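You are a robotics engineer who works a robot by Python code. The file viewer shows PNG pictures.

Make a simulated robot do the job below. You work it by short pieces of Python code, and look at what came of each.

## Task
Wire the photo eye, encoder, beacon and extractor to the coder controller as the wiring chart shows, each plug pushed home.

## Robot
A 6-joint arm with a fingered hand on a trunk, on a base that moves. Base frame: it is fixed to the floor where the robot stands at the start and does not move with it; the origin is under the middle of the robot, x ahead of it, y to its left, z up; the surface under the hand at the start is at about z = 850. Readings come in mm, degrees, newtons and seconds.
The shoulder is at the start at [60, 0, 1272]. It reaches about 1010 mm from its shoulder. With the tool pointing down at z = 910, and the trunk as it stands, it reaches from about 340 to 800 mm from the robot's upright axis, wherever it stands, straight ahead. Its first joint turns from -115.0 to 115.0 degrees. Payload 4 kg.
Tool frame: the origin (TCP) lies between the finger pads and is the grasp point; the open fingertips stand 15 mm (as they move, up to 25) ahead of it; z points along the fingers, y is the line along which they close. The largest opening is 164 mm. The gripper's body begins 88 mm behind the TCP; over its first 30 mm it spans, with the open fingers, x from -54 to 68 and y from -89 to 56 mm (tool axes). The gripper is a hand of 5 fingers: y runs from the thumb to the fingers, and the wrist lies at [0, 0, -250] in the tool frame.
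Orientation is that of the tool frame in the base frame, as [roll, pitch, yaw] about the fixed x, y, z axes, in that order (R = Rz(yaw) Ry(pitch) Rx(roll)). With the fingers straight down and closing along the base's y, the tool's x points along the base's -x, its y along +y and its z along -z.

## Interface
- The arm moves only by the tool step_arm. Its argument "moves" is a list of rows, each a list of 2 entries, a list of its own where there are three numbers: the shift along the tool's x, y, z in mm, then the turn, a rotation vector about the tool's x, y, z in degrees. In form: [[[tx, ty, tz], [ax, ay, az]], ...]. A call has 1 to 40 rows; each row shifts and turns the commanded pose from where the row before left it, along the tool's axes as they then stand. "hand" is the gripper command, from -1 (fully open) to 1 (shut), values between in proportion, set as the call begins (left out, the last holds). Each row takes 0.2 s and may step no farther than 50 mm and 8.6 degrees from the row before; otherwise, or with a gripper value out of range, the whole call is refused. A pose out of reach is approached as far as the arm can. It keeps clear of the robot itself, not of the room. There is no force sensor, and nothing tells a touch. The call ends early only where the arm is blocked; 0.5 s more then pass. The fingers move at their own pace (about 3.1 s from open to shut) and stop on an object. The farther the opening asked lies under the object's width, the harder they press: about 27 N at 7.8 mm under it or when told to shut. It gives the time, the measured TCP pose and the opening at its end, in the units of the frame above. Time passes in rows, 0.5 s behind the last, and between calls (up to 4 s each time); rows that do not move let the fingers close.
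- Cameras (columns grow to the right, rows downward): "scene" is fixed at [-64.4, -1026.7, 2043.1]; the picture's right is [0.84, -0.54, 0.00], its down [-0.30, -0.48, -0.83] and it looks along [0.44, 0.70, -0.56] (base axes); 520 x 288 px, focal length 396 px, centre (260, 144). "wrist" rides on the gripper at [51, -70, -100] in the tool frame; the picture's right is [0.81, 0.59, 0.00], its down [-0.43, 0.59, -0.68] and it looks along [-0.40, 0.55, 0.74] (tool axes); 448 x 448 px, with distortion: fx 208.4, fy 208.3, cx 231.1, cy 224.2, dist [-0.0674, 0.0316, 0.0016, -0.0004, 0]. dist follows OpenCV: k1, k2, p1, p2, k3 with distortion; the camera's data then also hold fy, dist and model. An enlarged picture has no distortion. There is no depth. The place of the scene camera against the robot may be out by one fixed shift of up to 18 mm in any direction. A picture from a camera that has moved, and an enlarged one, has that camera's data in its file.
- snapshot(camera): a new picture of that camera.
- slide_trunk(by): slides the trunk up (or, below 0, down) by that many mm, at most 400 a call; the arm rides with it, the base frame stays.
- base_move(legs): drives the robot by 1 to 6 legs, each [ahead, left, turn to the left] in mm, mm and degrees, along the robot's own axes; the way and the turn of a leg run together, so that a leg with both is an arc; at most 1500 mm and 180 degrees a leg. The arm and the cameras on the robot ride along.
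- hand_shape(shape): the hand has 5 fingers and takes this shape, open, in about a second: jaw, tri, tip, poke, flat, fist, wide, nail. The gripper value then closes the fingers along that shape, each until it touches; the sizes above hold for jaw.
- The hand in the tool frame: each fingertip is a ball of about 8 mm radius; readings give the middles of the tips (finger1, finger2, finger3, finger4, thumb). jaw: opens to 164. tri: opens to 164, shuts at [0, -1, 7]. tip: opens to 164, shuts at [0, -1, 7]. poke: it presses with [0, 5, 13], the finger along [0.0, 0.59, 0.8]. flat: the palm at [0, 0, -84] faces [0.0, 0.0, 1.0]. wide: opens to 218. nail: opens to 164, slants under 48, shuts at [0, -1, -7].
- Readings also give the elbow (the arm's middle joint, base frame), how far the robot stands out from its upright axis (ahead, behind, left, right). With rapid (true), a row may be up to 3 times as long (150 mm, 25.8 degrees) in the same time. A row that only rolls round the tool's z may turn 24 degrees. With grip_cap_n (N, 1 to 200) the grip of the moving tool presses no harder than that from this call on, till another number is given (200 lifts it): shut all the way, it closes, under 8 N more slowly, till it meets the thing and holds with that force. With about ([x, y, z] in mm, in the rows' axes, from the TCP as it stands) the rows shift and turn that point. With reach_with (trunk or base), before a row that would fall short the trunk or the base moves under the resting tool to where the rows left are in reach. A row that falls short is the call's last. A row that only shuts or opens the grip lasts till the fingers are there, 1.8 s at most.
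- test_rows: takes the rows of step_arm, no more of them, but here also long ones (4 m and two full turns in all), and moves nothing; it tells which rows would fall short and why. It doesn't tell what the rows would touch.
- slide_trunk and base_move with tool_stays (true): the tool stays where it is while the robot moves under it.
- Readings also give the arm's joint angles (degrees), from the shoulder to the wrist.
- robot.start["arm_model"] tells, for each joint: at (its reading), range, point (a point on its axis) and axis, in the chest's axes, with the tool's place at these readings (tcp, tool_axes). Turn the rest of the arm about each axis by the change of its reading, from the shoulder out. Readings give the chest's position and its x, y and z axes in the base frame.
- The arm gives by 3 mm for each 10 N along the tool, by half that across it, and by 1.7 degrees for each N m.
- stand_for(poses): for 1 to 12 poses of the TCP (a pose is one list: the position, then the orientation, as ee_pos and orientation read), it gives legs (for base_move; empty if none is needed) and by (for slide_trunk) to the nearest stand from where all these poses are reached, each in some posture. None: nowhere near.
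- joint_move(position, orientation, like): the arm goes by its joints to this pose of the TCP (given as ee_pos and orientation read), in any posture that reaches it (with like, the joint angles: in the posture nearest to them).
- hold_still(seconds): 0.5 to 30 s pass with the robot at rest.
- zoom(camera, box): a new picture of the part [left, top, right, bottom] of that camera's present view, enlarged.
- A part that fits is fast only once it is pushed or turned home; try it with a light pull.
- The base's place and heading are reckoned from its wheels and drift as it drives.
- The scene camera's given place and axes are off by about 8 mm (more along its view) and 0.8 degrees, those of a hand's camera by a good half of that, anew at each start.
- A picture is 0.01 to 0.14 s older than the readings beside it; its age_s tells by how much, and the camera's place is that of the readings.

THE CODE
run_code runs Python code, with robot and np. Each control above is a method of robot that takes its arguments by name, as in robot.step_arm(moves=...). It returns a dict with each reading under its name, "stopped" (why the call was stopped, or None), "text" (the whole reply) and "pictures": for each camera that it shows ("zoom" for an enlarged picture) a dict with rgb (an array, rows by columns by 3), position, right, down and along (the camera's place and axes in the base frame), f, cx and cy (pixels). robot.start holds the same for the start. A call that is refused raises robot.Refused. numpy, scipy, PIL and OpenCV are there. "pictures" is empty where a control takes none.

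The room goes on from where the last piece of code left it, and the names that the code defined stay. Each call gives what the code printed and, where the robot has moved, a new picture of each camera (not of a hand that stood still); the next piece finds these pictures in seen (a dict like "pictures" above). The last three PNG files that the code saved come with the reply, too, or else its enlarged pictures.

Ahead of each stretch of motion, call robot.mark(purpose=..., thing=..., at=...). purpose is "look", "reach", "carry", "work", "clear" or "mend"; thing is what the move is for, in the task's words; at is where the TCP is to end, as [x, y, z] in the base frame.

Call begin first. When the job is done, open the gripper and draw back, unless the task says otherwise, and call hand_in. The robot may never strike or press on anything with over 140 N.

Request:
begin()

```text
The code runs in /workdir/runs/start0.
t: 0.0
ee_pos: [518.4, -39.9, 1249.6]
orientation: [-179.9, 0.0, -179.9]
opening: 164.1
shape: jaw
fingertips: [[84.8, -27.8, 7.2], [53.1, 72.8, 6.6], [-53.6, 73.4, 6.6], [-85.3, -27.8, 7.4], [0.6, -89.5, 7.0]]
joint angles: [5.1, 5.1, 0.0, 107.5, 0.0, 67.4, -95.2]
elbow: [131.8, -5.6, 1620.1]
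trunk travel left (down, up): [-800.0, 190.0]
robot x, y, heading: [-2.1, 1.3, 0.1]
stands out: [614.0, 308.0, 308.0, 308.0]
chest position: [1.9, 1.0, 1271.6]
chest axes: [[1.0, 0.0, -0.001], [0.0, 1.0, -0.0007], [0.001, 0.0007, 1.0]]
at 0 s; pictures: scene, wrist
```

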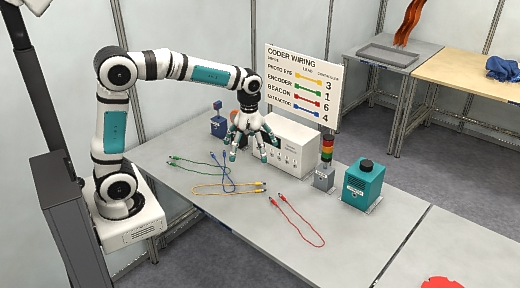

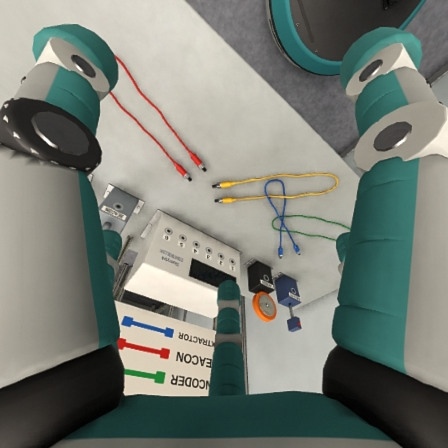

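```python
import numpy as np, json
from PIL import Image
print({k:(v if k not in('pictures','text') else '...') for k,v in robot.start.items()})
for c,p in robot.start['pictures'].items():
    print(c,{k:v for k,v in p.items() if k!='rgb'})
z=robot.zoom(camera='scene',box=[255,35,355,135]); Image.fromarray(z['pictures']['zoom']['rgb']).save('a.png'); print(z['pictures']['zoom']['rgb'].shape, {k:v for k,v in z['pictures']['zoom'].items() if k!='rgb'})
z=robot.zoom(camera='scene',box=[150,90,280,210]); Image.fromarray(z['pictures']['zoom']['rgb']).save('b.png')
z=robot.zoom(camera='scene',box=[255,110,395,255]); Image.fromarray(z['pictures']['zoom']['rgb']).save('c.png')
print(z['text'])
```

```text
{'stopped': None, 'text': '...', 't': 0.0, 'ee_pos': [518.4, -39.9, 1249.6], 'orientation': [-179.9, 0.0, -179.9], 'opening': 164.1, 'shape': 'jaw', 'fingertips': [[84.8, -27.8, 7.2], [53.1, 72.8, 6.6], [-53.6, 73.4, 6.6], [-85.3, -27.8, 7.4], [0.6, -89.5, 7.0]], 'joint angles': [5.1, 5.1, 0.0, 107.5, 0.0, 67.4, -95.2], 'elbow': [131.8, -5.6, 1620.1], 'trunk travel left (down, up)': [-800.0, 190.0], 'robot x, y, heading': [-2.1, 1.3, 0.1], 'stands out': [614.0, 308.0, 308.0, 308.0], 'chest position': [1.9, 1.0, 1271.6], 'chest axes': [[1.0, 0.0, -0.001], [0.0, 1.0, -0.0007], [0.001, 0.0007, 1.0]], 'pictures': '...', 'arm_model': {'at': [5.14, 5.1, 0.0, 107.52, 0.04, 67.37, -95.21], 'range': [[-112.0, 112.0], [-18.0, 155.0], [0.0, 0.0], [2.0, 147.0], [-164.0, 164.0], [-81.0, 81.0], [-172.0, 172.0]], 'point': [[58.8, -0.9, -99.6], [58.7, -0.9, 0.4], [68.0, -1.9, 105.8], [128.2, -7.5, 348.4], [262.1, -19.5, 334.7], [514.9, -42.1, 229.2], [515.0, -42.0, 159.2]], 'axis': [[0.001, 0.0007, -1.0], [0.0895, 0.996, 0.0008], [0.0, 0.0, 0.0], [0.0895, 0.996, 0.0008], [0.9198, -0.0824, -0.3838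], [0.0898, 0.996, 0.0015], [0.0012, 0.0014, -1.0]], 'slides': [False, False, False, False, False, False, False], 'tcp': [515.2, -41.8, -20.8], 'tool_axes': [[-1.0, -0.0009, -0.0012], [-0.0009, 1.0, 0.0014], [0.0012, 0.0014, -1.0]]}}
scene {'position': array([  -64.4, -1026.7,  2043.1]), 'right': array([ 0.843 , -0.5379,  0.    ]), 'down': array([-0.3032, -0.4753, -0.8259]), 'along': array([ 0.4443,  0.6963, -0.5638]), 'f': 395.6, 'cx': 260.0, 'cy': 144.0, 'age_s': 0.115}
wrist {'position': array([ 466.6, -108.9, 1349.3]), 'right': array([-8.096e-01,  5.871e-01,  1.000e-04]), 'down': array([0.4328, 0.5967, 0.6757]), 'along': array([ 0.3967,  0.5471, -0.7371]), 'f': 208.4, 'cx': 231.1, 'cy': 224.2, 'fy': 208.3, 'dist': array([-0.0674,  0.0316,  0.0016, -0.0004,  0.    ]), 'model': 'radial', 'age_s': 0.03}
(288, 520, 3) {'position': array([  -64.4, -1026.7,  2043.1]), 'right': array([ 0.843 , -0.5379,  0.    ]), 'down': array([-0.3032, -0.4753, -0.8259]), 'along': array([ 0.4443,  0.6963, -0.5638]), 'f': 1139.4, 'cx': 130.4, 'cy': 313.9, 'age_s': 0.115}
1.99 times; it has an f, cx and cy of its own
at 0 s; pictures: a.png, b.png, c.png
```

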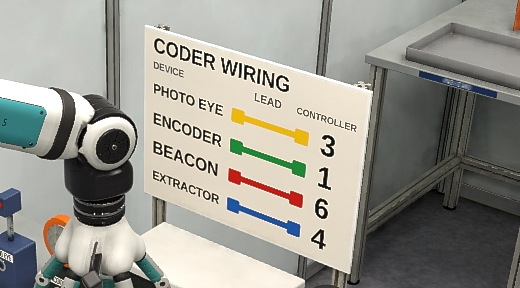

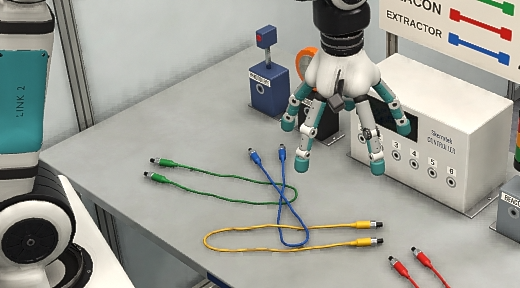

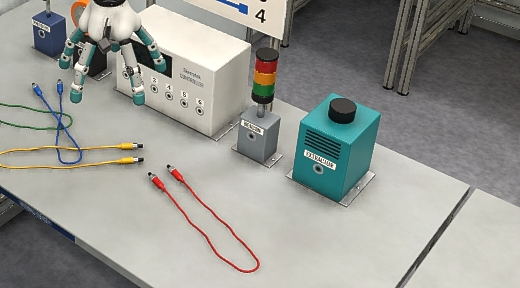

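```python
import cv2
PICS={}
def zm(cam,box,name=None,scale=1):
    z=robot.zoom(camera=cam,box=[float(b) for b in box])['pictures']['zoom']
    if name:
        PICS[name]=z
        im=Image.fromarray(z['rgb'])
        if scale!=1: im=im.resize((int(im.width*scale),int(im.height*scale)),Image.LANCZOS)
        im.save(name+'.png')
    return z
z=zm('wrist',[140,200,260,320],'w_ctrl',2);print({k:v for k,v in z.items() if k!='rgb'},z['rgb'].shape)
z=zm('wrist',[235,235,325,325],'w_dev',2)
z=zm('wrist',[160,135,250,225],'w_plugs',2)
```

```text
{'position': array([ 466.6, -108.9, 1349.3]), 'right': array([-8.096e-01,  5.871e-01,  1.000e-04]), 'down': array([0.4328, 0.5967, 0.6757]), 'along': array([ 0.3967,  0.5471, -0.7371]), 'f': 763.3, 'cx': 340.6, 'cy': 89.9, 'age_s': 0.03} (448, 448, 3)
at 0 s; pictures: w_ctrl.png, w_dev.png, w_plugs.png
```

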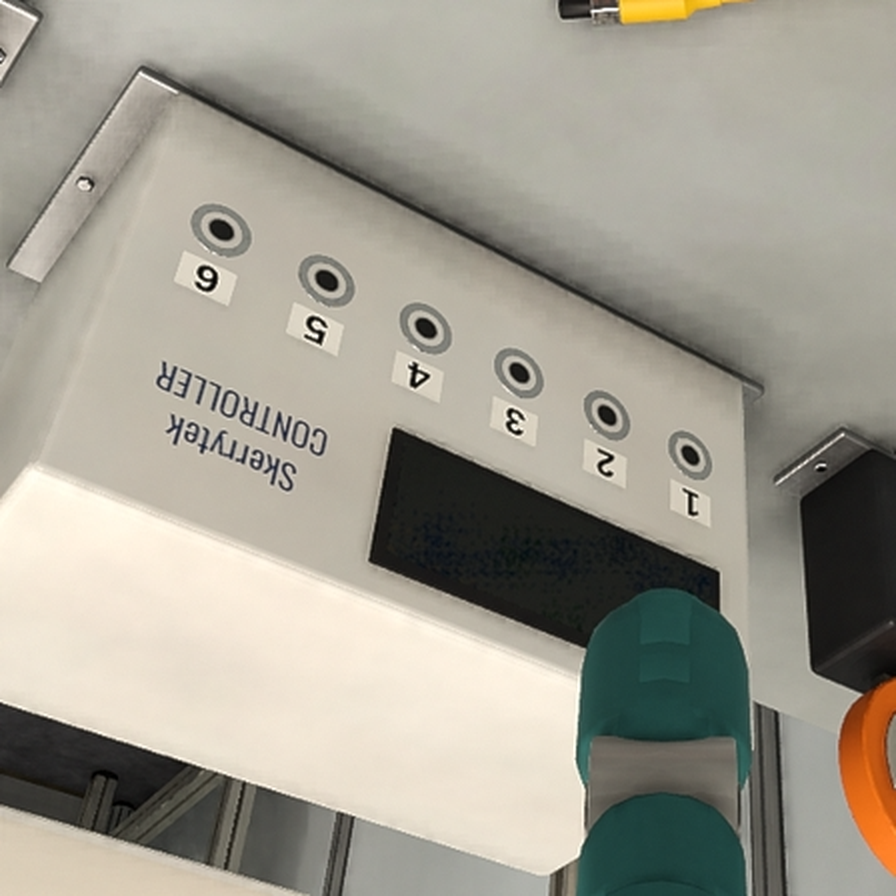

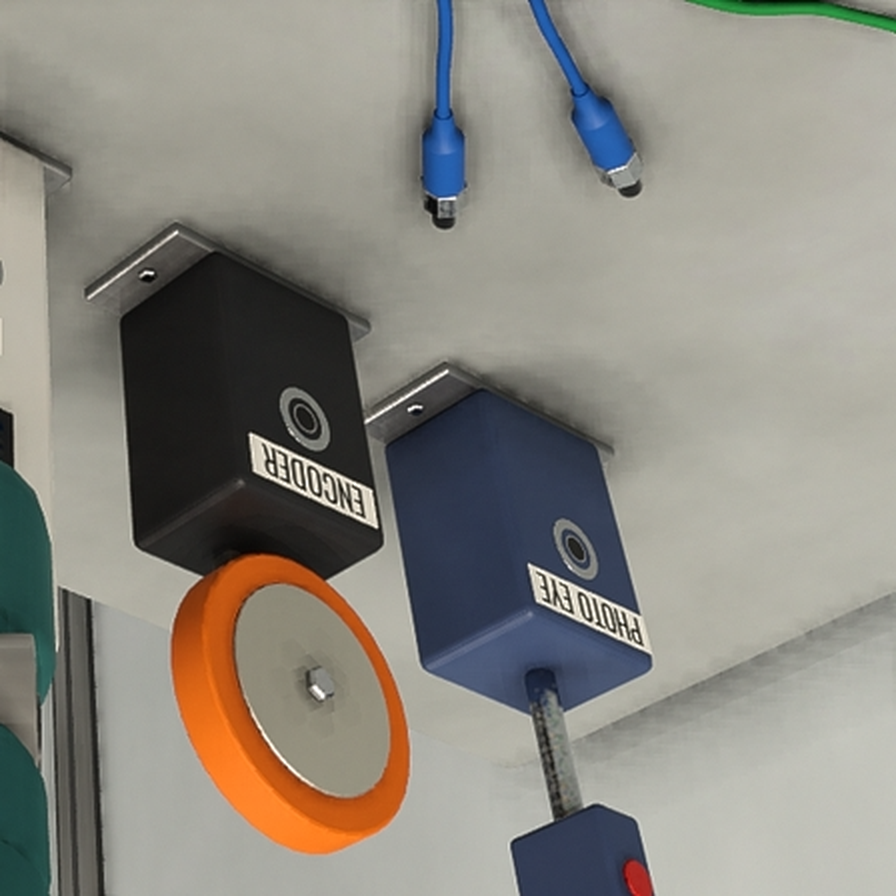

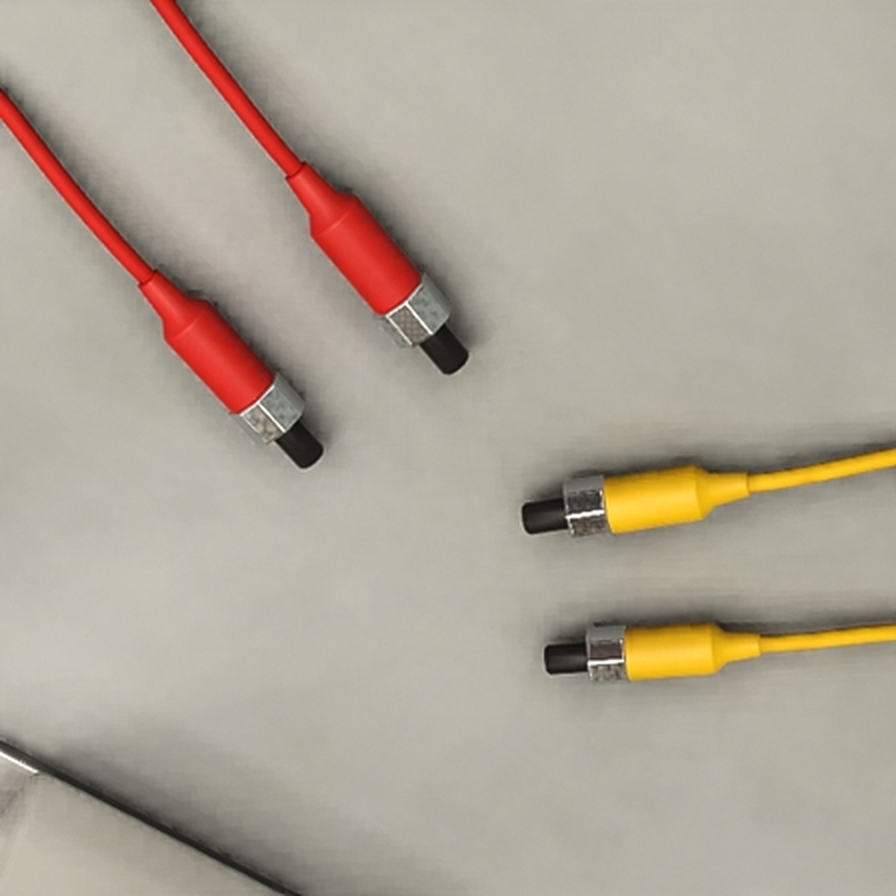

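```python
z=zm('scene',[255,125,341.7,173],'s_ctrl',2);print({k:v for k,v in z.items() if k!='rgb'},z['rgb'].shape)
z=zm('scene',[300,155,386.7,203],'s_be',2)
z=zm('scene',[185,105,271.7,153],'s_pe',2)
```

```text
{'position': array([  -64.4, -1026.7,  2043.1]), 'right': array([ 0.843 , -0.5379,  0.    ]), 'down': array([-0.3032, -0.4753, -0.8259]), 'along': array([ 0.4443,  0.6963, -0.5638]), 'f': 2372.9, 'cx': 30.0, 'cy': 114.0, 'age_s': 0.115} (288, 520, 3)
at 0 s; pictures: s_ctrl.png, s_be.png, s_pe.png
```

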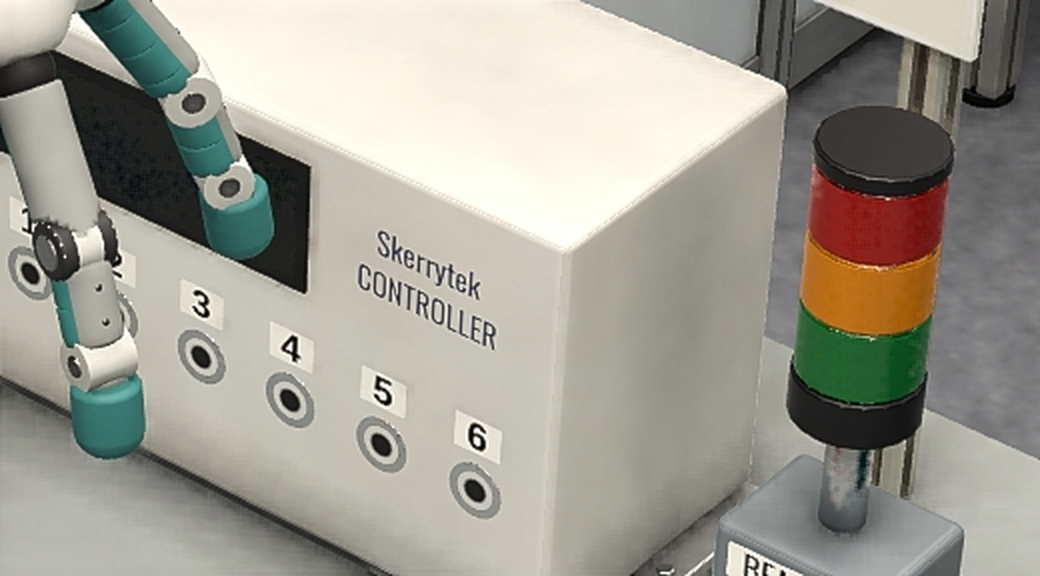

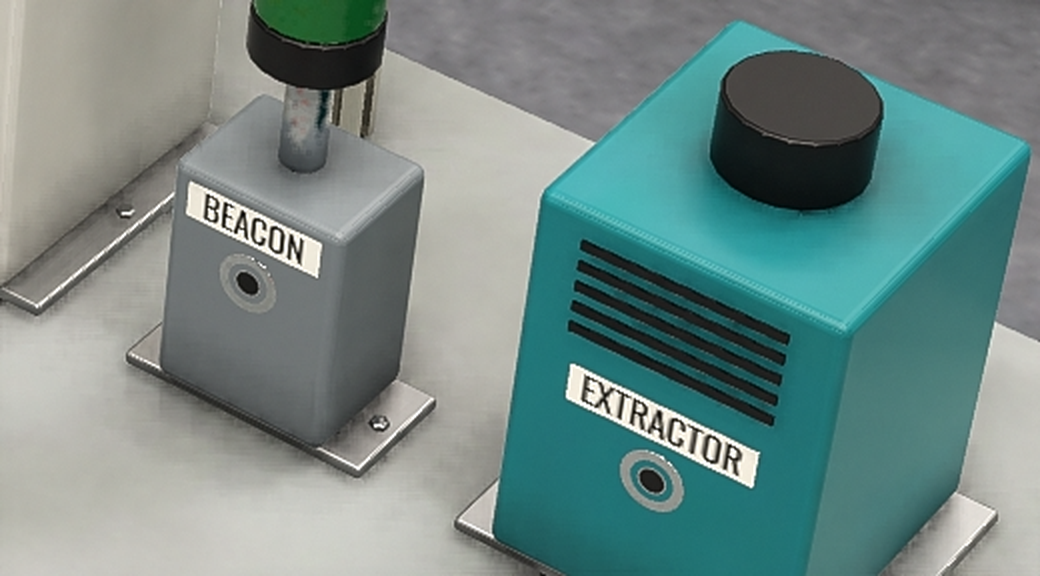

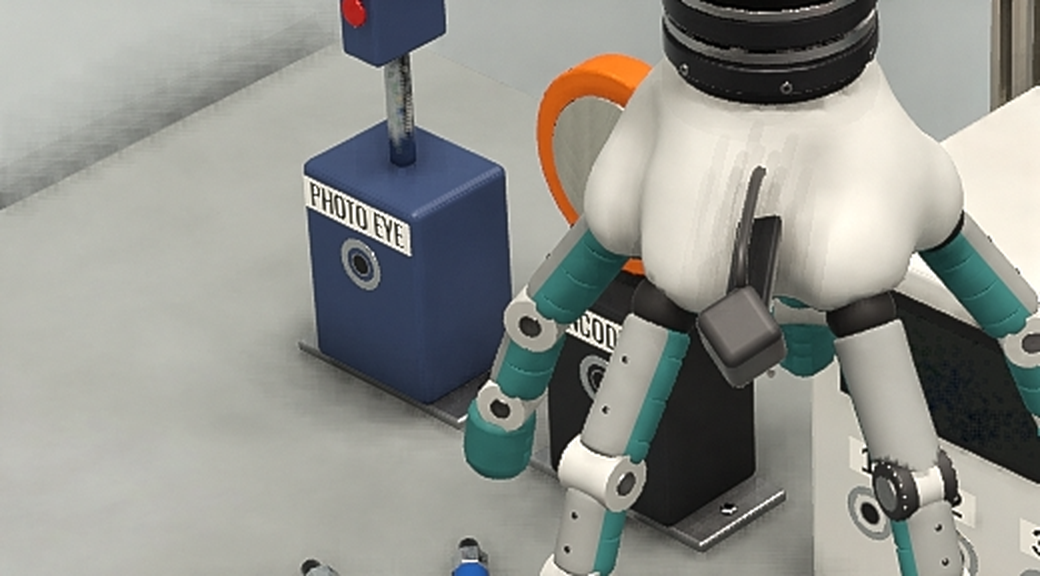

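```python
z=zm('scene',[160,145,246.7,193],'s_l1',2)
z=zm('scene',[225,170,311.7,218],'s_l2',2)
z=zm('wrist',[240,150,370,280],'w_l',2)
```

```text
at 0 s; pictures: s_l1.png, s_l2.png, w_l.png
```

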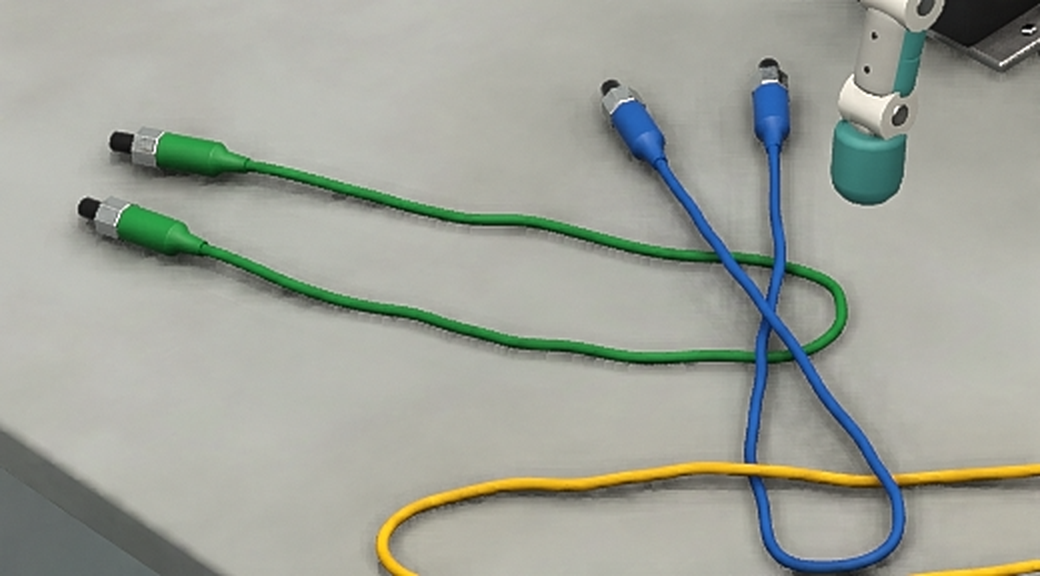

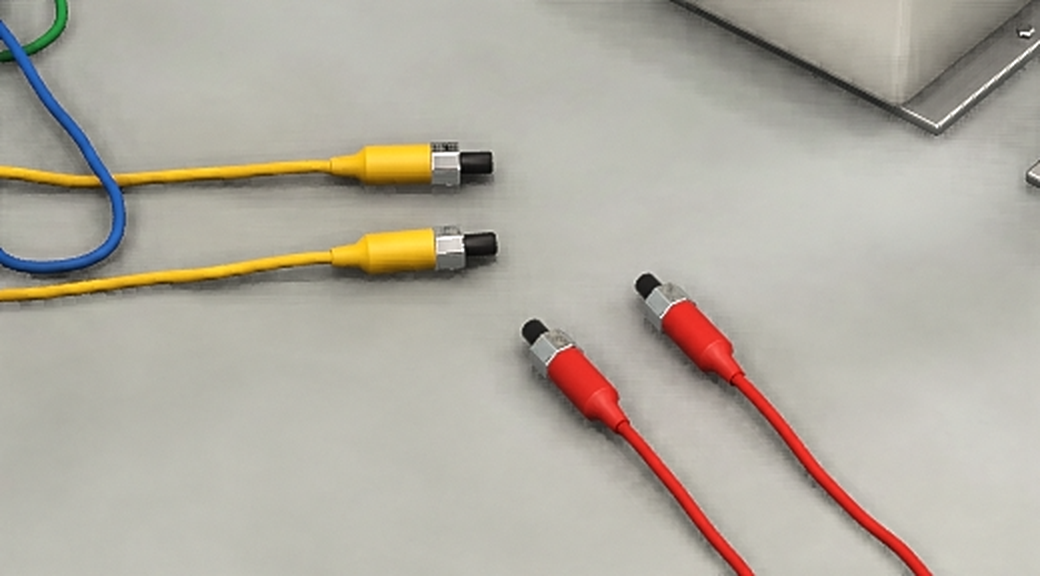

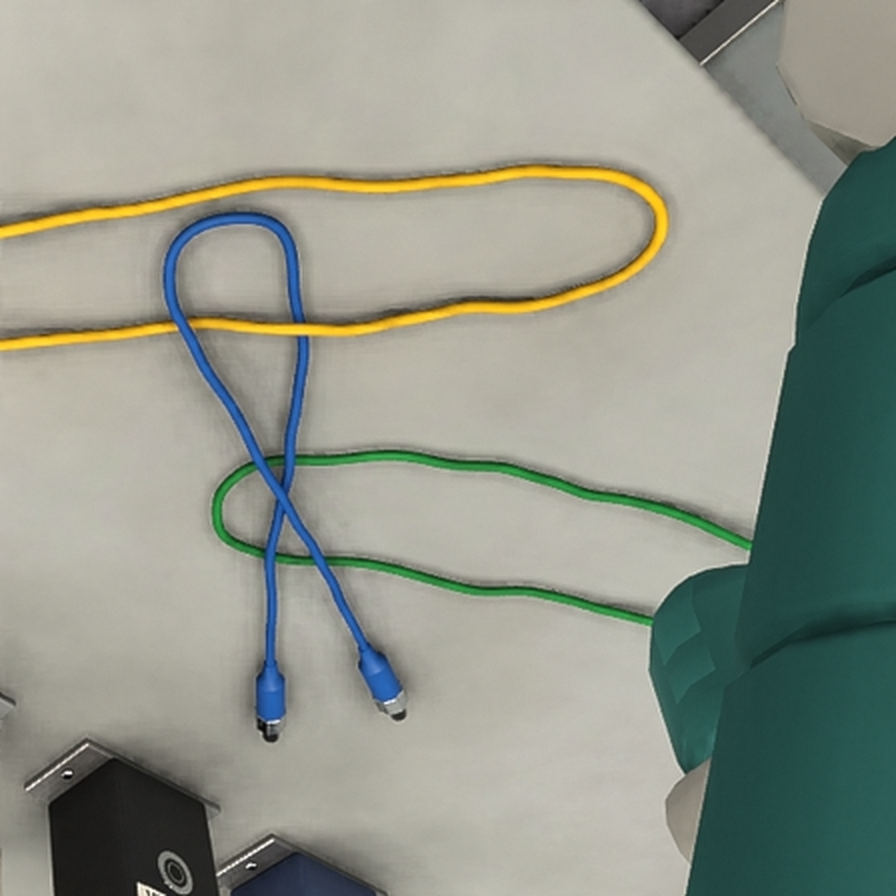

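```python
from scipy.spatial.transform import Rotation as Rot
from scipy.optimize import least_squares
np.set_printoptions(precision=2,suppress=True,linewidth=160)
def ray(p,uv,s=1):
    u,v=uv[0]/s,uv[1]/s
    if 'dist' in p:
        K=np.array([[p['f'],0,p['cx']],[0,p['fy'],p['cy']],[0,0,1]])
        x,y=cv2.undistortPoints(np.array([[[u,v]]],float),K,np.array(p['dist'])).ravel()
    else: x,y=(u-p['cx'])/p['f'],(v-p['cy'])/p['f']
    d=x*p['right']+y*p['down']+p['along']
    return np.array(p['position'],float),d/np.linalg.norm(d)
def tri(rays):
    A=np.zeros((3,3));b=np.zeros(3)
    for o,d in rays:
        M=np.eye(3)-np.outer(d,d);A+=M;b+=M@o
    X=np.linalg.solve(A,b)
    return X,[np.linalg.norm(np.cross(X-o,d)) for o,d in rays]
def onz(r,z):
    o,d=r;return o+d*(z-o[2])/d[2]
def R2(n,uv): return ray(PICS[n],uv,2)
pairs={'s1':[('w_ctrl',(690,455)),('s_ctrl',(30,272))],'s3':[('w_ctrl',(519,373)),('s_ctrl',(201,356))],
's4':[('w_ctrl',(426,328)),('s_ctrl',(290,400))],'s5':[('w_ctrl',(326,280)),('s_ctrl',(381,444))],'s6':[('w_ctrl',(221,230)),('s_ctrl',(475,490))],
'pe':[('w_dev',(576,549)),('s_pe',(361,264))],'enc':[('w_dev',(305,418)),('s_pe',(598,378))],
'y1tip':[('w_plugs',(546,659)),('s_l2',(492,162))],'y1tail':[('w_plugs',(760,644)),('s_l2',(331,166))],
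'y2tip':[('w_plugs',(524,517)),('s_l2',(496,243))],'y2tail':[('w_plugs',(749,484)),('s_l2',(333,257))],
'r1tip':[('w_plugs',(312,461)),('s_l2',(643,279))],'r1tail':[('w_plugs',(148,281)),('s_l2',(738,378))],
'r2tip':[('w_plugs',(457,367)),('s_l2',(531,325))],'r2tail':[('w_plugs',(295,170)),('s_l2',(622,427))],
'b1tail':[('w_dev',(579,91)),('s_l1',(659,161))],'b2tail':[('w_dev',(443,115)),('s_l1',(773,146))],
'cflange':[('w_ctrl',(142,69)),('s_l2',(937,128))],'ctop':[('w_ctrl',(36,466)),('s_ctrl',(567,250))],
'bolt':[('w_ctrl',(85,183)),('s_l2',(1025,31))],'ebolt':[('w_dev',(148,274)),('s_pe',(728,509))]}
for k,v in pairs.items():
    X,e=tri([R2(*a) for a in v]);print(k,X,np.round(e,1))
```

```text
s1 [842.68 418.38 855.84] [0.7 0.7]
s3 [838.48 279.3  897.09] [0.9 0.9]
s4 [846.16 226.63 904.14] [0.8 0.8]
s5 [853.94 175.22 911.1 ] [0.5 0.5]
s6 [865.23 128.41 913.6 ] [0.4 0.4]
pe [679.78 569.7  962.41] [3.9 3.9]
enc [705.65 408.18 982.88] [3.1 3.1]
y1tip [722.5  157.57 848.52] [1.9 1.9]
y1tail [667.25 189.63 849.28] [3. 3.]
y2tip [694.49 112.87 852.78] [2.3 2.3]
y2tail [637.29 140.44 852.96] [3.5 3.5]
r1tip [729.31  64.1  854.37] [1.7 1.7]
r1tail [726.9    0.08 854.95] [2. 2.]
r2tip [678.52  65.27 854.99] [2.5 2.5]
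r2tail [674.91   0.21 856.94] [2.3 2.3]
b1tail [604.27 446.29 867.47] [4.8 4.8]
b2tail [650.7  433.57 864.31] [4.8 4.8]
cflange [882.3   80.08 848.69] [0.8 0.8]
ctop [ 875.31   95.67 1043.72] [1.2 1.2]
bolt [947.39 106.07 853.23] [0.4 0.4]
ebolt [868.77 594.88 744.32] [3.4 3.4]
at 0 s; pictures: none, as the robot has not moved
```

```python
for k,v in pairs.items():
    if 'tip' in k or 'tail' in k:
        print(k,[onz(R2(*a),858) for a in v])
print('cflange',[onz(R2(*a),853) for a in pairs['cflange']])
print('cflange other',onz(R2('w_ctrl',(764,388)),853), onz(R2('w_dev',(71,172)),853))
print('cfl back',onz(R2('w_ctrl',(8,265)),853))
print('enc fl',onz(R2('w_dev',(178,226)),853),onz(R2('w_dev',(370,324)),853),onz(R2('w_dev',(85,292)),853), 'scene',onz(R2('s_pe',(701,545)),853),onz(R2('s_pe',(786,493)),853))
print('pe fl',onz(R2('w_dev',(447,364)),853),onz(R2('w_dev',(614,452)),853),'scene',onz(R2('s_pe',(300,345)),853),onz(R2('s_pe',(460,424)),853))
print('beacon fl',[onz(R2('s_be',a),853) for a in [(127,356),(358,471),(436,402)]])
print('ex fl',[onz(R2('s_be',a),853) for a in [(455,522),(998,516)]])
for k,a in {'g1tip':(112,141),'g1tail':(247,164),'g2tip':(83,207),'g2tail':(203,246),'b1tip':(608,85),'b1tail':(659,161),'b2tip':(769,64),'b2tail':(773,146)}.items(): print(k,onz(R2('s_l1',a),858))
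print('b1tip',onz(R2('w_dev',(631,190)),858),'b2tip',onz(R2('w_dev',(444,222)),858))
z=zm('scene',[325,180,411.7,228],'s_ex',2)
z=zm('wrist',[85,165,165,245],'w_be',2)
z=zm('scene',[255,185,345,255],'s_red',2)
```

```text
y1tip [array([715.65, 152.8 , 858.  ]), array([718.37, 148.15, 858.  ])]
y1tail [array([661.06, 185.66, 858.  ]), array([664.67, 179.58, 858.  ])]
y2tip [array([689.74, 111.03, 858.  ]), array([693.64, 107.7 , 858.  ])]
y2tail [array([632.47, 139.43, 858.  ]), array([637.49, 134.06, 858.  ])]
r1tip [array([725.52,  62.98, 858.  ]), array([728.85,  61.01, 858.  ])]
r1tail [array([723.14,  -0.38, 858.  ]), array([727.15,  -2.24, 858.  ])]
r2tip [array([674.68,  64.79, 858.  ]), array([679.33,  62.31, 858.  ])]
r2tail [array([672.09,   0.49, 858.  ]), array([676.77,  -0.75, 858.  ])]
b1tail [array([607.07, 464.62, 858.  ]), array([608.56, 450.54, 858.  ])]
b2tail [array([652.84, 447.57, 858.  ]), array([654.04, 434.17, 858.  ])]
cflange [array([877.72,  78.23, 853.  ]), array([879.88,  76.6 , 853.  ])]
cflange other [783.5  399.24 853.  ] [784.25 399.67 853.  ]
cfl back [1018.56  119.23  853.  ]
enc fl [768.63 451.5  853.  ] [738.6  553.09 853.  ] [821.77 465.75 853.  ] scene [768.8  439.48 853.  ] [820.66 453.56 853.  ]
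pe fl [725.84 597.5  853.  ] [696.45 702.17 853.  ] scene [694.01 677.24 853.  ] [725.28 579.38 853.  ]
beacon fl [array([891.29,  34.94, 853.  ]), array([922.64, -63.93, 853.  ]), array([973.79, -49.82, 853.  ])]
ex fl [array([ 934.25, -104.82,  853.  ]), array([1106.14, -210.61,  853.  ])]
g1tip [420.06 587.72 858.  ]
g1tail [461.68 541.75 858.  ]
g2tip [392.37 550.37 858.  ]
g2tail [423.93 498.69 858.  ]
b1tip [615.31 511.52 858.  ]
b1tail [608.56 450.54 858.  ]
b2tip [681.11 488.1  858.  ]
b2tail [654.04 434.17 858.  ]
b1tip [614.63 528.37 858.  ] b2tip [681.03 504.15 858.  ]
at 0 s; pictures: s_ex.png, w_be.png, s_red.png
```

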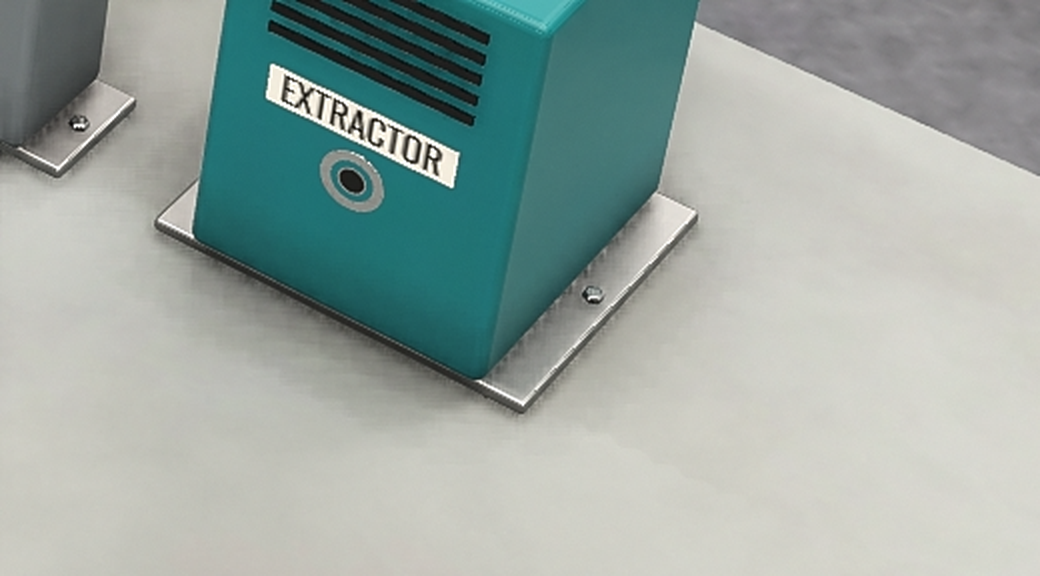

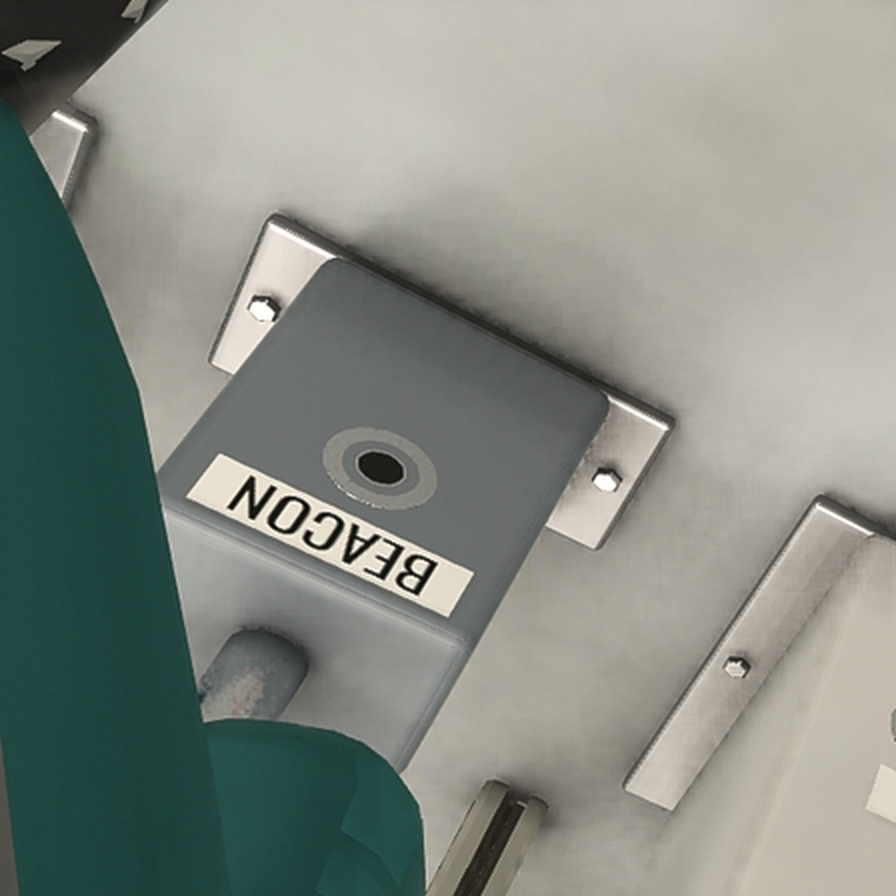

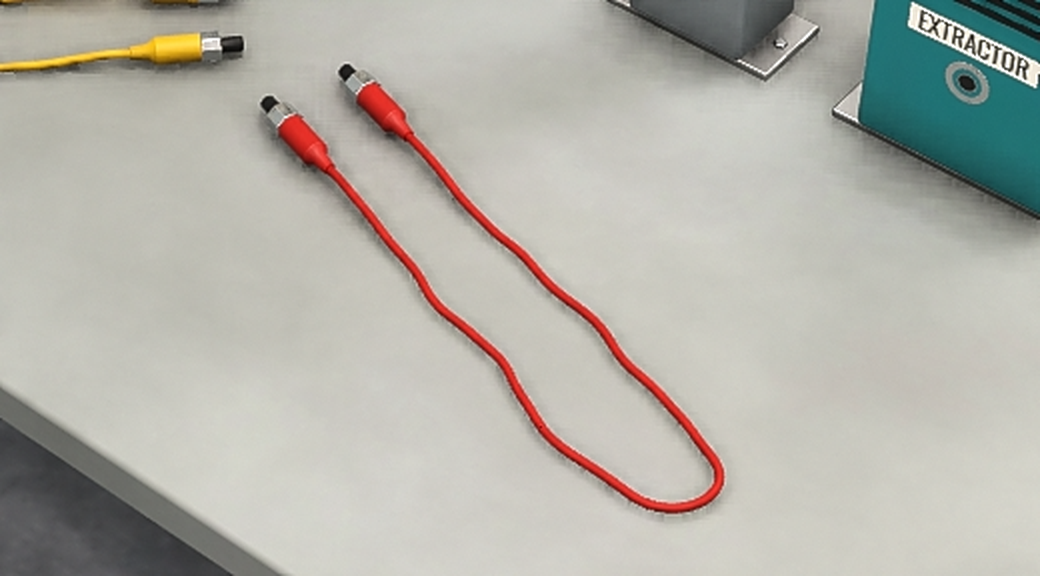

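```python
th=np.radians(16.35)
U=np.array([np.cos(th),np.sin(th),0]);V=np.array([-np.sin(th),np.cos(th),0]);Z=np.array([0,0,1.])
def T(p): return np.array([p@U,p@V,p[2]])
def B(q): return q[0]*U+q[1]*V+q[2]*Z
def onu(r,u):
    o,d=r;return o+d*(u-o@U)/(d@U)
for k in ['s1','s3','s4','s5','s6','pe','enc']:
    print(k,[T(onu(R2(*a),865)) for a in pairs[k]])
print('s2',T(onu(R2('w_ctrl',(607,415)),865)))
print('be',T(onu(R2('w_be',(381,467)),865)),T(onu(R2('s_be',(247,283)),865)))
print('ex',T(onu(R2('s_be',(651,481)),865)))
print('ctop',[T(onu(R2(*a),865)) for a in pairs['ctop']])
def proj(p,X):
    X=np.atleast_2d(X)-p['position']
    x=X@p['right']/(X@p['along']);y=X@p['down']/(X@p['along'])
    if 'dist' in p:
        k1,k2,p1,p2,k3=p['dist'];r2=x*x+y*y;c=1+k1*r2+k2*r2*r2
        x,y=x*c+2*p1*x*y+p2*(r2+2*x*x),y*c+p1*(r2+2*y*y)+2*p2*x*y
        return np.c_[x*p['f']+p['cx'],y*p['fy']+p['cy']]
    return np.c_[x*p['f']+p['cx'],y*p['f']+p['cy']]
def topmap(p,u0=400,u1=1000,v0=-700,v1=600,z=854,s=1.0,name='map',grid=100):
    vs=np.arange(v1,v0,-1/s);us=np.arange(u1,u0,-1/s)
    VV,UU=np.meshgrid(vs,us)
    X=UU.reshape(-1,1)*U+VV.reshape(-1,1)*V+z*Z
    uv=proj(p,X).reshape(*UU.shape,2).astype(np.float32)-0.5
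    im=cv2.remap(p['rgb'],uv[...,0],uv[...,1],cv2.INTER_CUBIC)
    im=np.ascontiguousarray(im);ov=im.copy()
    for v in range(int(np.ceil(v0/grid))*grid,int(v1)+1,grid):
        x=int((v1-v)*s);cv2.line(ov,(x,0),(x,im.shape[0]),(255,0,255),1);cv2.putText(im,str(v),(x+2,12),0,0.4,(0,0,0),1);cv2.putText(ov,str(v),(x+2,12),0,0.4,(0,0,0),1)
    for u in range(int(np.ceil(u0/grid))*grid,int(u1)+1,grid):
        y=int((u1-u)*s);cv2.line(ov,(0,y),(im.shape[1],y),(255,0,255),1);cv2.putText(im,str(u),(2,y-2),0,0.4,(0,0,0),1);cv2.putText(ov,str(u),(2,y-2),0,0.4,(0,0,0),1)
    im=cv2.addWeighted(im,0.7,ov,0.3,0)
    Image.fromarray(im).save(name+'.png');return im
z=zm('scene',[140,110,400,254]);PICS['s_all']=z
_=topmap(z,u0=350)
```

```text
s1 [array([865.  , 115.52, 916.16]), array([865.  , 110.5 , 911.99])]
s3 [array([865.  ,  21.07, 915.92]), array([865.  ,  17.84, 912.81])]
s4 [array([865.  , -26.08, 915.59]), array([865.  , -28.53, 913.09])]
s5 [array([865.  , -73.79, 915.45]), array([865.  , -74.68, 913.84])]
s6 [array([ 865.  , -120.81,  915.51]), array([ 865.  , -121.09,  914.33])]
pe [array([865.  , 429.62, 917.33]), array([865.  , 417.46, 908.24])]
enc [array([865.  , 275.15, 916.42]), array([865.  , 268.11, 910.89])]
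s2 [865.    68.33 915.93]
be [ 865.   -269.58  914.64] [ 865.   -266.4   915.78]
ex [ 865.   -437.06  917.47]
ctop [array([ 865.  , -154.75, 1046.32]), array([ 865.  , -155.72, 1043.8 ])]
at 0 s; pictures: map.png
```

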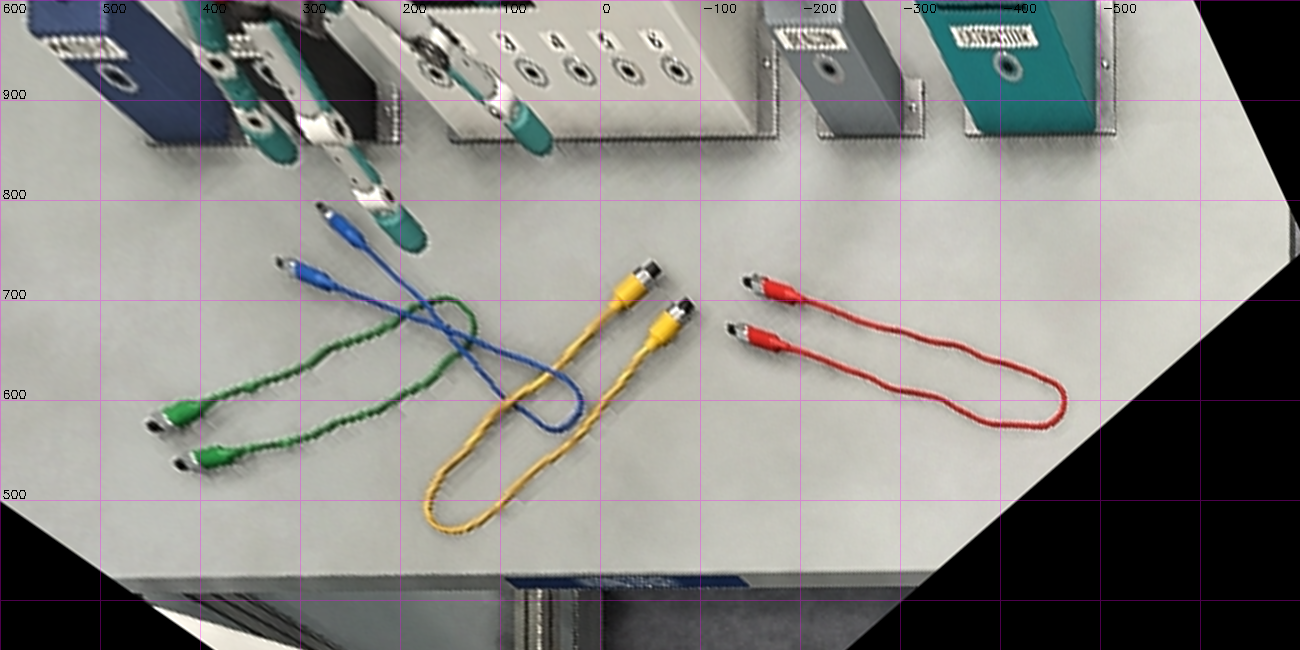

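```python
AM=robot.start['arm_model']
JI=[0,1,3,4,5,6]
AX=np.array([AM['axis'][i] for i in JI]);AX/=np.linalg.norm(AX,axis=1)[:,None]
PT=np.array([AM['point'][i] for i in JI]);Q0=np.array([AM['at'][i] for i in JI]);RNG=np.array([AM['range'][i] for i in JI])
def fk(q,chest=np.array([1.9,1.0,1271.6]),hd=0,full=False):
    R=np.eye(3);t=np.zeros(3);pts=[]
    for a,p,d in zip(AX,PT,np.radians(q-Q0)):
        pts.append(R@p+t)
        Ri=Rot.from_rotvec(a*d).as_matrix();t=R@(p-Ri@p)+t;R=R@Ri
    H=Rot.from_euler('z',hd,degrees=True).as_matrix()
    P=H@(R@np.array(AM['tcp'])+t)+chest;RR=H@R@np.array(AM['tool_axes']).T
    if full: return P,RR,[H@x+chest for x in pts]
    return P,RR
def ik(P,R,q0,chest,hd=0):
    def f(q):
        p,r=fk(q,chest,hd);return np.r_[p-P,300*Rot.from_matrix(r.T@R).as_rotvec()]
    s=least_squares(f,q0,method='lm');return s.x,np.linalg.norm(s.fun)
PHI=np.radians(234);E=np.array([np.cos(PHI),np.sin(PHI),0]);ZT=np.array([0,0,1.]);LT=np.cross(ZT,E)
def gR(psi,al,roll=0,pitch=0):
    a=np.radians(psi);f=np.cos(a)*U+np.sin(a)*V;al=np.radians(al)
    z=np.sin(al)*f-np.cos(al)*Z;e=-np.cos(al)*f-np.sin(al)*Z
    return np.c_[e,np.cross(z,e),z]@np.c_[E,LT,ZT].T
PIN0=22.6*E+7*ZT
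def gpose(pT,psi,al):
    R=gR(psi,al);return B(np.array(pT,float))-R@PIN0,R
targets={'r1':((700,-186,859),72),'r2':((651,-170,859),71),'y1':((700,-22,859),-47),'y2':((661,-58,859),-43),'b1':((721,293,859),66),'b2':((765,260,859),47),'g1':((596,418,859),116),'g2':((550,387,859),105)}
for n,v in dict(pe=429,enc=275,s1=115,s3=21,s4=-26,s6=-121,be=-270,ex=-440).items(): targets[n]=((834,v,915.5),0)
for du,dz in [(0,0),(0,150),(80,0),(80,120),(80,190)]:
    ch=np.array([1.9,1,1271.6+dz])+du*U;print('--',du,dz)
    for n,(p,psi) in targets.items():
        P,R=gpose(p,psi,57)
        az=np.degrees(np.arctan2(P[1],P[0]))
        q,e=ik(P,R,np.array([-az,40,80,(psi+16-az)*-1.0,-40,36]),ch)
        print(n,q.round(0),round(e,1),'OK' if e<1 and np.all(q>RNG[:,0]) and np.all(q<RNG[:,1]) else 'xx')
z=zm('scene',[222,122,282,168],'s_hand',2)
```

```text
-- 0 0
r1 [  16.   86.   45. -124.  -78.   84.] 0.0 OK
r2 [  17.   77.   66. -121.  -72.   74.] 0.0 OK
y1 [-32.  66.  92.  78. -50.  11.] 0.0 OK
y2 [-28.  62. 104.  64. -50.  21.] 0.0 OK
b1 [-28.  72.  76. -79. -44.  74.] 0.0 OK
b2 [-29.  71.  79. -55. -35.  65.] 0.0 OK
g1 [ -38.   85.   49. -118.  -71.   86.] 0.0 OK
g2 [ -37.   71.   79. -103.  -59.   72.] 0.0 OK
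pe [-54.  90.  29. 107. -33. -51.] 0.0 OK
enc [-43.  71.  68.  62. -25.  -8.] 0.0 OK
s1 [-29.  64.  83.  26. -25.  19.] 0.0 OK
s3 [-20.  63.  86.   7. -26.  31.] 0.0 OK
s4 [-15.  63.  86.  -2. -26.  37.] 0.0 OK
s6 [ -6.  63.  84. -20. -26.  49.] 0.0 OK
be [  8.  69.  73. -53. -25.  72.] 0.0 OK
ex [ 20.  84.  40. -99. -30. 114.] 0.0 OK
-- 0 150
r1 [  16.  114.   12. -124.  -78.   88.] 25.1 xx
r2 [  17.  105.   33. -123.  -74.   78.] 0.0 OK
y1 [-32.  89.  71.  76. -50.  14.] 0.0 OK
y2 [-28.  86.  84.  61. -52.  25.] 0.0 OK
b1 [-28.  97.  51. -79. -44.  75.] 0.0 OK
b2 [-29.  96.  55. -55. -35.  65.] 0.0 OK
g1 [ -38.  115.   12. -119.  -71.   93.] 20.5 xx
g2 [ -37.   96.   54. -103.  -59.   71.] 0.0 OK
pe [-53. 110.  12. 102. -28. -46.] 40.0 xx
enc [-43.  95.  44.  61. -26.  -7.] 0.0 OK
s1 [-29.  86.  64.  23. -29.  23.] 0.0 OK
s3 [-20.  85.  68.   6. -30.  33.] 0.0 OK
s4 [-15.  85.  69.  -2. -30.  37.] 0.0 OK
s6 [ -6.  86.  66. -18. -29.  46.] 0.0 OK
be [  8.  92.  51. -50. -26.  69.] 0.0 OK
ex [  20.  110.   12. -101.  -28.  118.] 28.7 xx
-- 80 0
r1 [  20.   75.   70. -123.  -73.   71.] 0.0 OK
r2 [  21.   70.   83. -122.  -69.   64.] 0.0 OK
y1 [-35.  62. 107.  73. -53.  23.] 0.0 OK
y2 [-31.  59. 117.  60. -55.  32.] 0.0 OK
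b1 [-30.  66.  94. -66. -46.  58.] 0.0 OK
b2 [-31.  65.  96. -42. -42.  51.] 0.0 OK
g1 [ -41.   73.   74. -110.  -63.   74.] 0.0 OK
g2 [-40.  65.  95. -94. -56.  60.] 0.0 OK
pe [-59.  74.  61.  85. -34. -22.] 0.0 OK
enc [-47.  63.  87.  52. -33.   7.] 0.0 OK
s1 [-31.  57. 100.  22. -35.  26.] 0.0 OK
s3 [-21.  56. 103.   6. -36.  33.] 0.0 OK
s4 [-15.  56. 104.  -1. -36.  37.] 0.0 OK
s6 [ -4.  57. 101. -17. -36.  44.] 0.0 OK
be [ 11.  61.  91. -44. -33.  59.] 0.0 OK
ex [ 24.  72.  66. -80. -34.  88.] 0.0 OK
-- 80 120
r1 [  20.   95.   49. -124.  -73.   72.] 0.0 OK
r2 [  21.   88.   66. -121.  -68.   62.] 0.0 OK
y1 [-35.  80.  92.  71. -54.  27.] 0.0 OK
y2 [-31.  79. 102.  57. -57.  37.] 0.0 OK
b1 [-30.  84.  78. -64. -47.  55.] 0.0 OK
b2 [-31.  83.  81. -40. -44.  48.] 0.0 OK
g1 [ -41.   93.   54. -110.  -63.   73.] 0.0 OK
g2 [-40.  83.  80. -92. -56.  56.] 0.0 OK
pe [-59.  94.  41.  85. -34. -22.] 0.0 OK
enc [-47.  80.  73.  47. -36.  13.] 0.0 OK
s1 [-31.  75.  88.  20. -40.  29.] 0.0 OK
s3 [-21.  74.  91.   6. -42.  34.] 0.0 OK
s4 [-15.  74.  91.  -1. -42.  36.] 0.0 OK
s6 [ -4.  74.  89. -15. -41.  41.] 0.0 OK
be [ 11.  78.  78. -40. -37.  54.] 0.0 OK
ex [ 24.  90.  48. -78. -34.  86.] 0.0 OK
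-- 80 190
r1 [  20.  116.   18. -126.  -79.   80.] 0.0 OK
r2 [  21.  101.   51. -122.  -69.   65.] 0.0 OK
y1 [-35.  92.  80.  71. -54.  27.] 0.0 OK
y2 [-31.  90.  91.  57. -57.  37.] 0.0 OK
b1 [-30.  96.  65. -65. -47.  57.] 0.0 OK
b2 [-31.  95.  68. -41. -43.  49.] 0.0 OK
g1 [ -41.  109.   33. -113.  -65.   79.] 0.0 OK
g2 [-40.  95.  67. -93. -56.  57.] 0.0 OK
pe [-58. 114.  12.  98. -34. -37.] 7.4 xx
enc [-47.  91.  61.  48. -35.  12.] 0.0 OK
s1 [-31.  86.  77.  19. -41.  29.] 0.0 OK
s3 [-21.  85.  81.   5. -43.  34.] 0.0 OK
s4 [-15.  85.  81.  -1. -43.  36.] 0.0 OK
s6 [ -4.  85.  79. -15. -41.  41.] 0.0 OK
be [ 11.  89.  67. -40. -37.  54.] 0.0 OK
ex [ 24. 108.  25. -87. -33.  98.] 0.0 OK
at 0 s; pictures: s_hand.png
```

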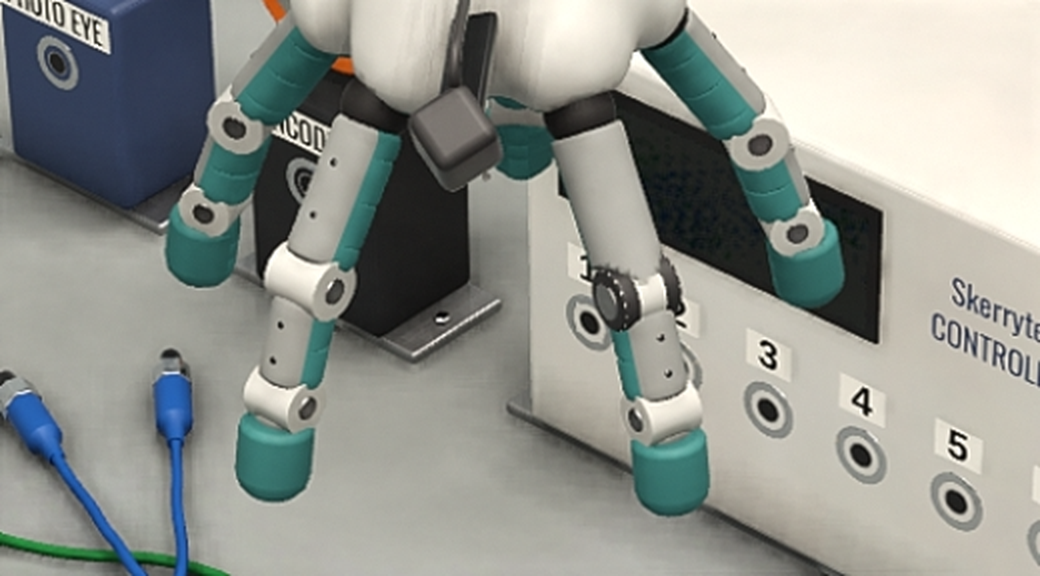

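```python
ST={}
def upd(r):
    ST.update({k:v for k,v in r.items() if k not in('pictures','text')});return r
def pose(r=None):
    r=r or ST
    return np.array(r['ee_pos'],float),Rot.from_euler('xyz',r['orientation'],degrees=True).as_matrix()
def show(r):
    print({k:r.get(k) for k in ['stopped','t','ee_pos','orientation','opening','joint angles','robot x, y, heading','chest position']});print('tips',r.get('fingertips'))
robot.mark(purpose='reach',thing='red lead, first plug',at=[590,-19,1250])
r=upd(robot.base_move(legs=[[72,21,0]]));print(r['text'])
```

```text
t: 1.6
ee_pos: [589.2, -18.2, 1248.0]
orientation: [-179.9, -0.2, -179.9]
opening: 164.1
shape: jaw
fingertips: [[84.8, -27.8, 7.2], [53.1, 72.8, 6.6], [-53.6, 73.4, 6.6], [-85.3, -27.8, 7.4], [0.6, -89.5, 7.0]]
joint angles: [5.2, 5.2, 0.0, 107.4, 0.0, 67.5, -95.2]
elbow: [200.6, 15.7, 1619.8]
trunk travel left (down, up): [-800.0, 190.0]
robot x, y, heading: [72.3, 22.9, 0.0]
stands out: [615.0, 337.0, 308.0, 308.0]
chest position: [72.5, 22.4, 1271.2]
chest axes: [[1.0, 0.0, -0.0014], [0.0, 1.0, -0.0008], [0.0014, 0.0008, 1.0]]
at 2 s; pictures: scene, wrist
```

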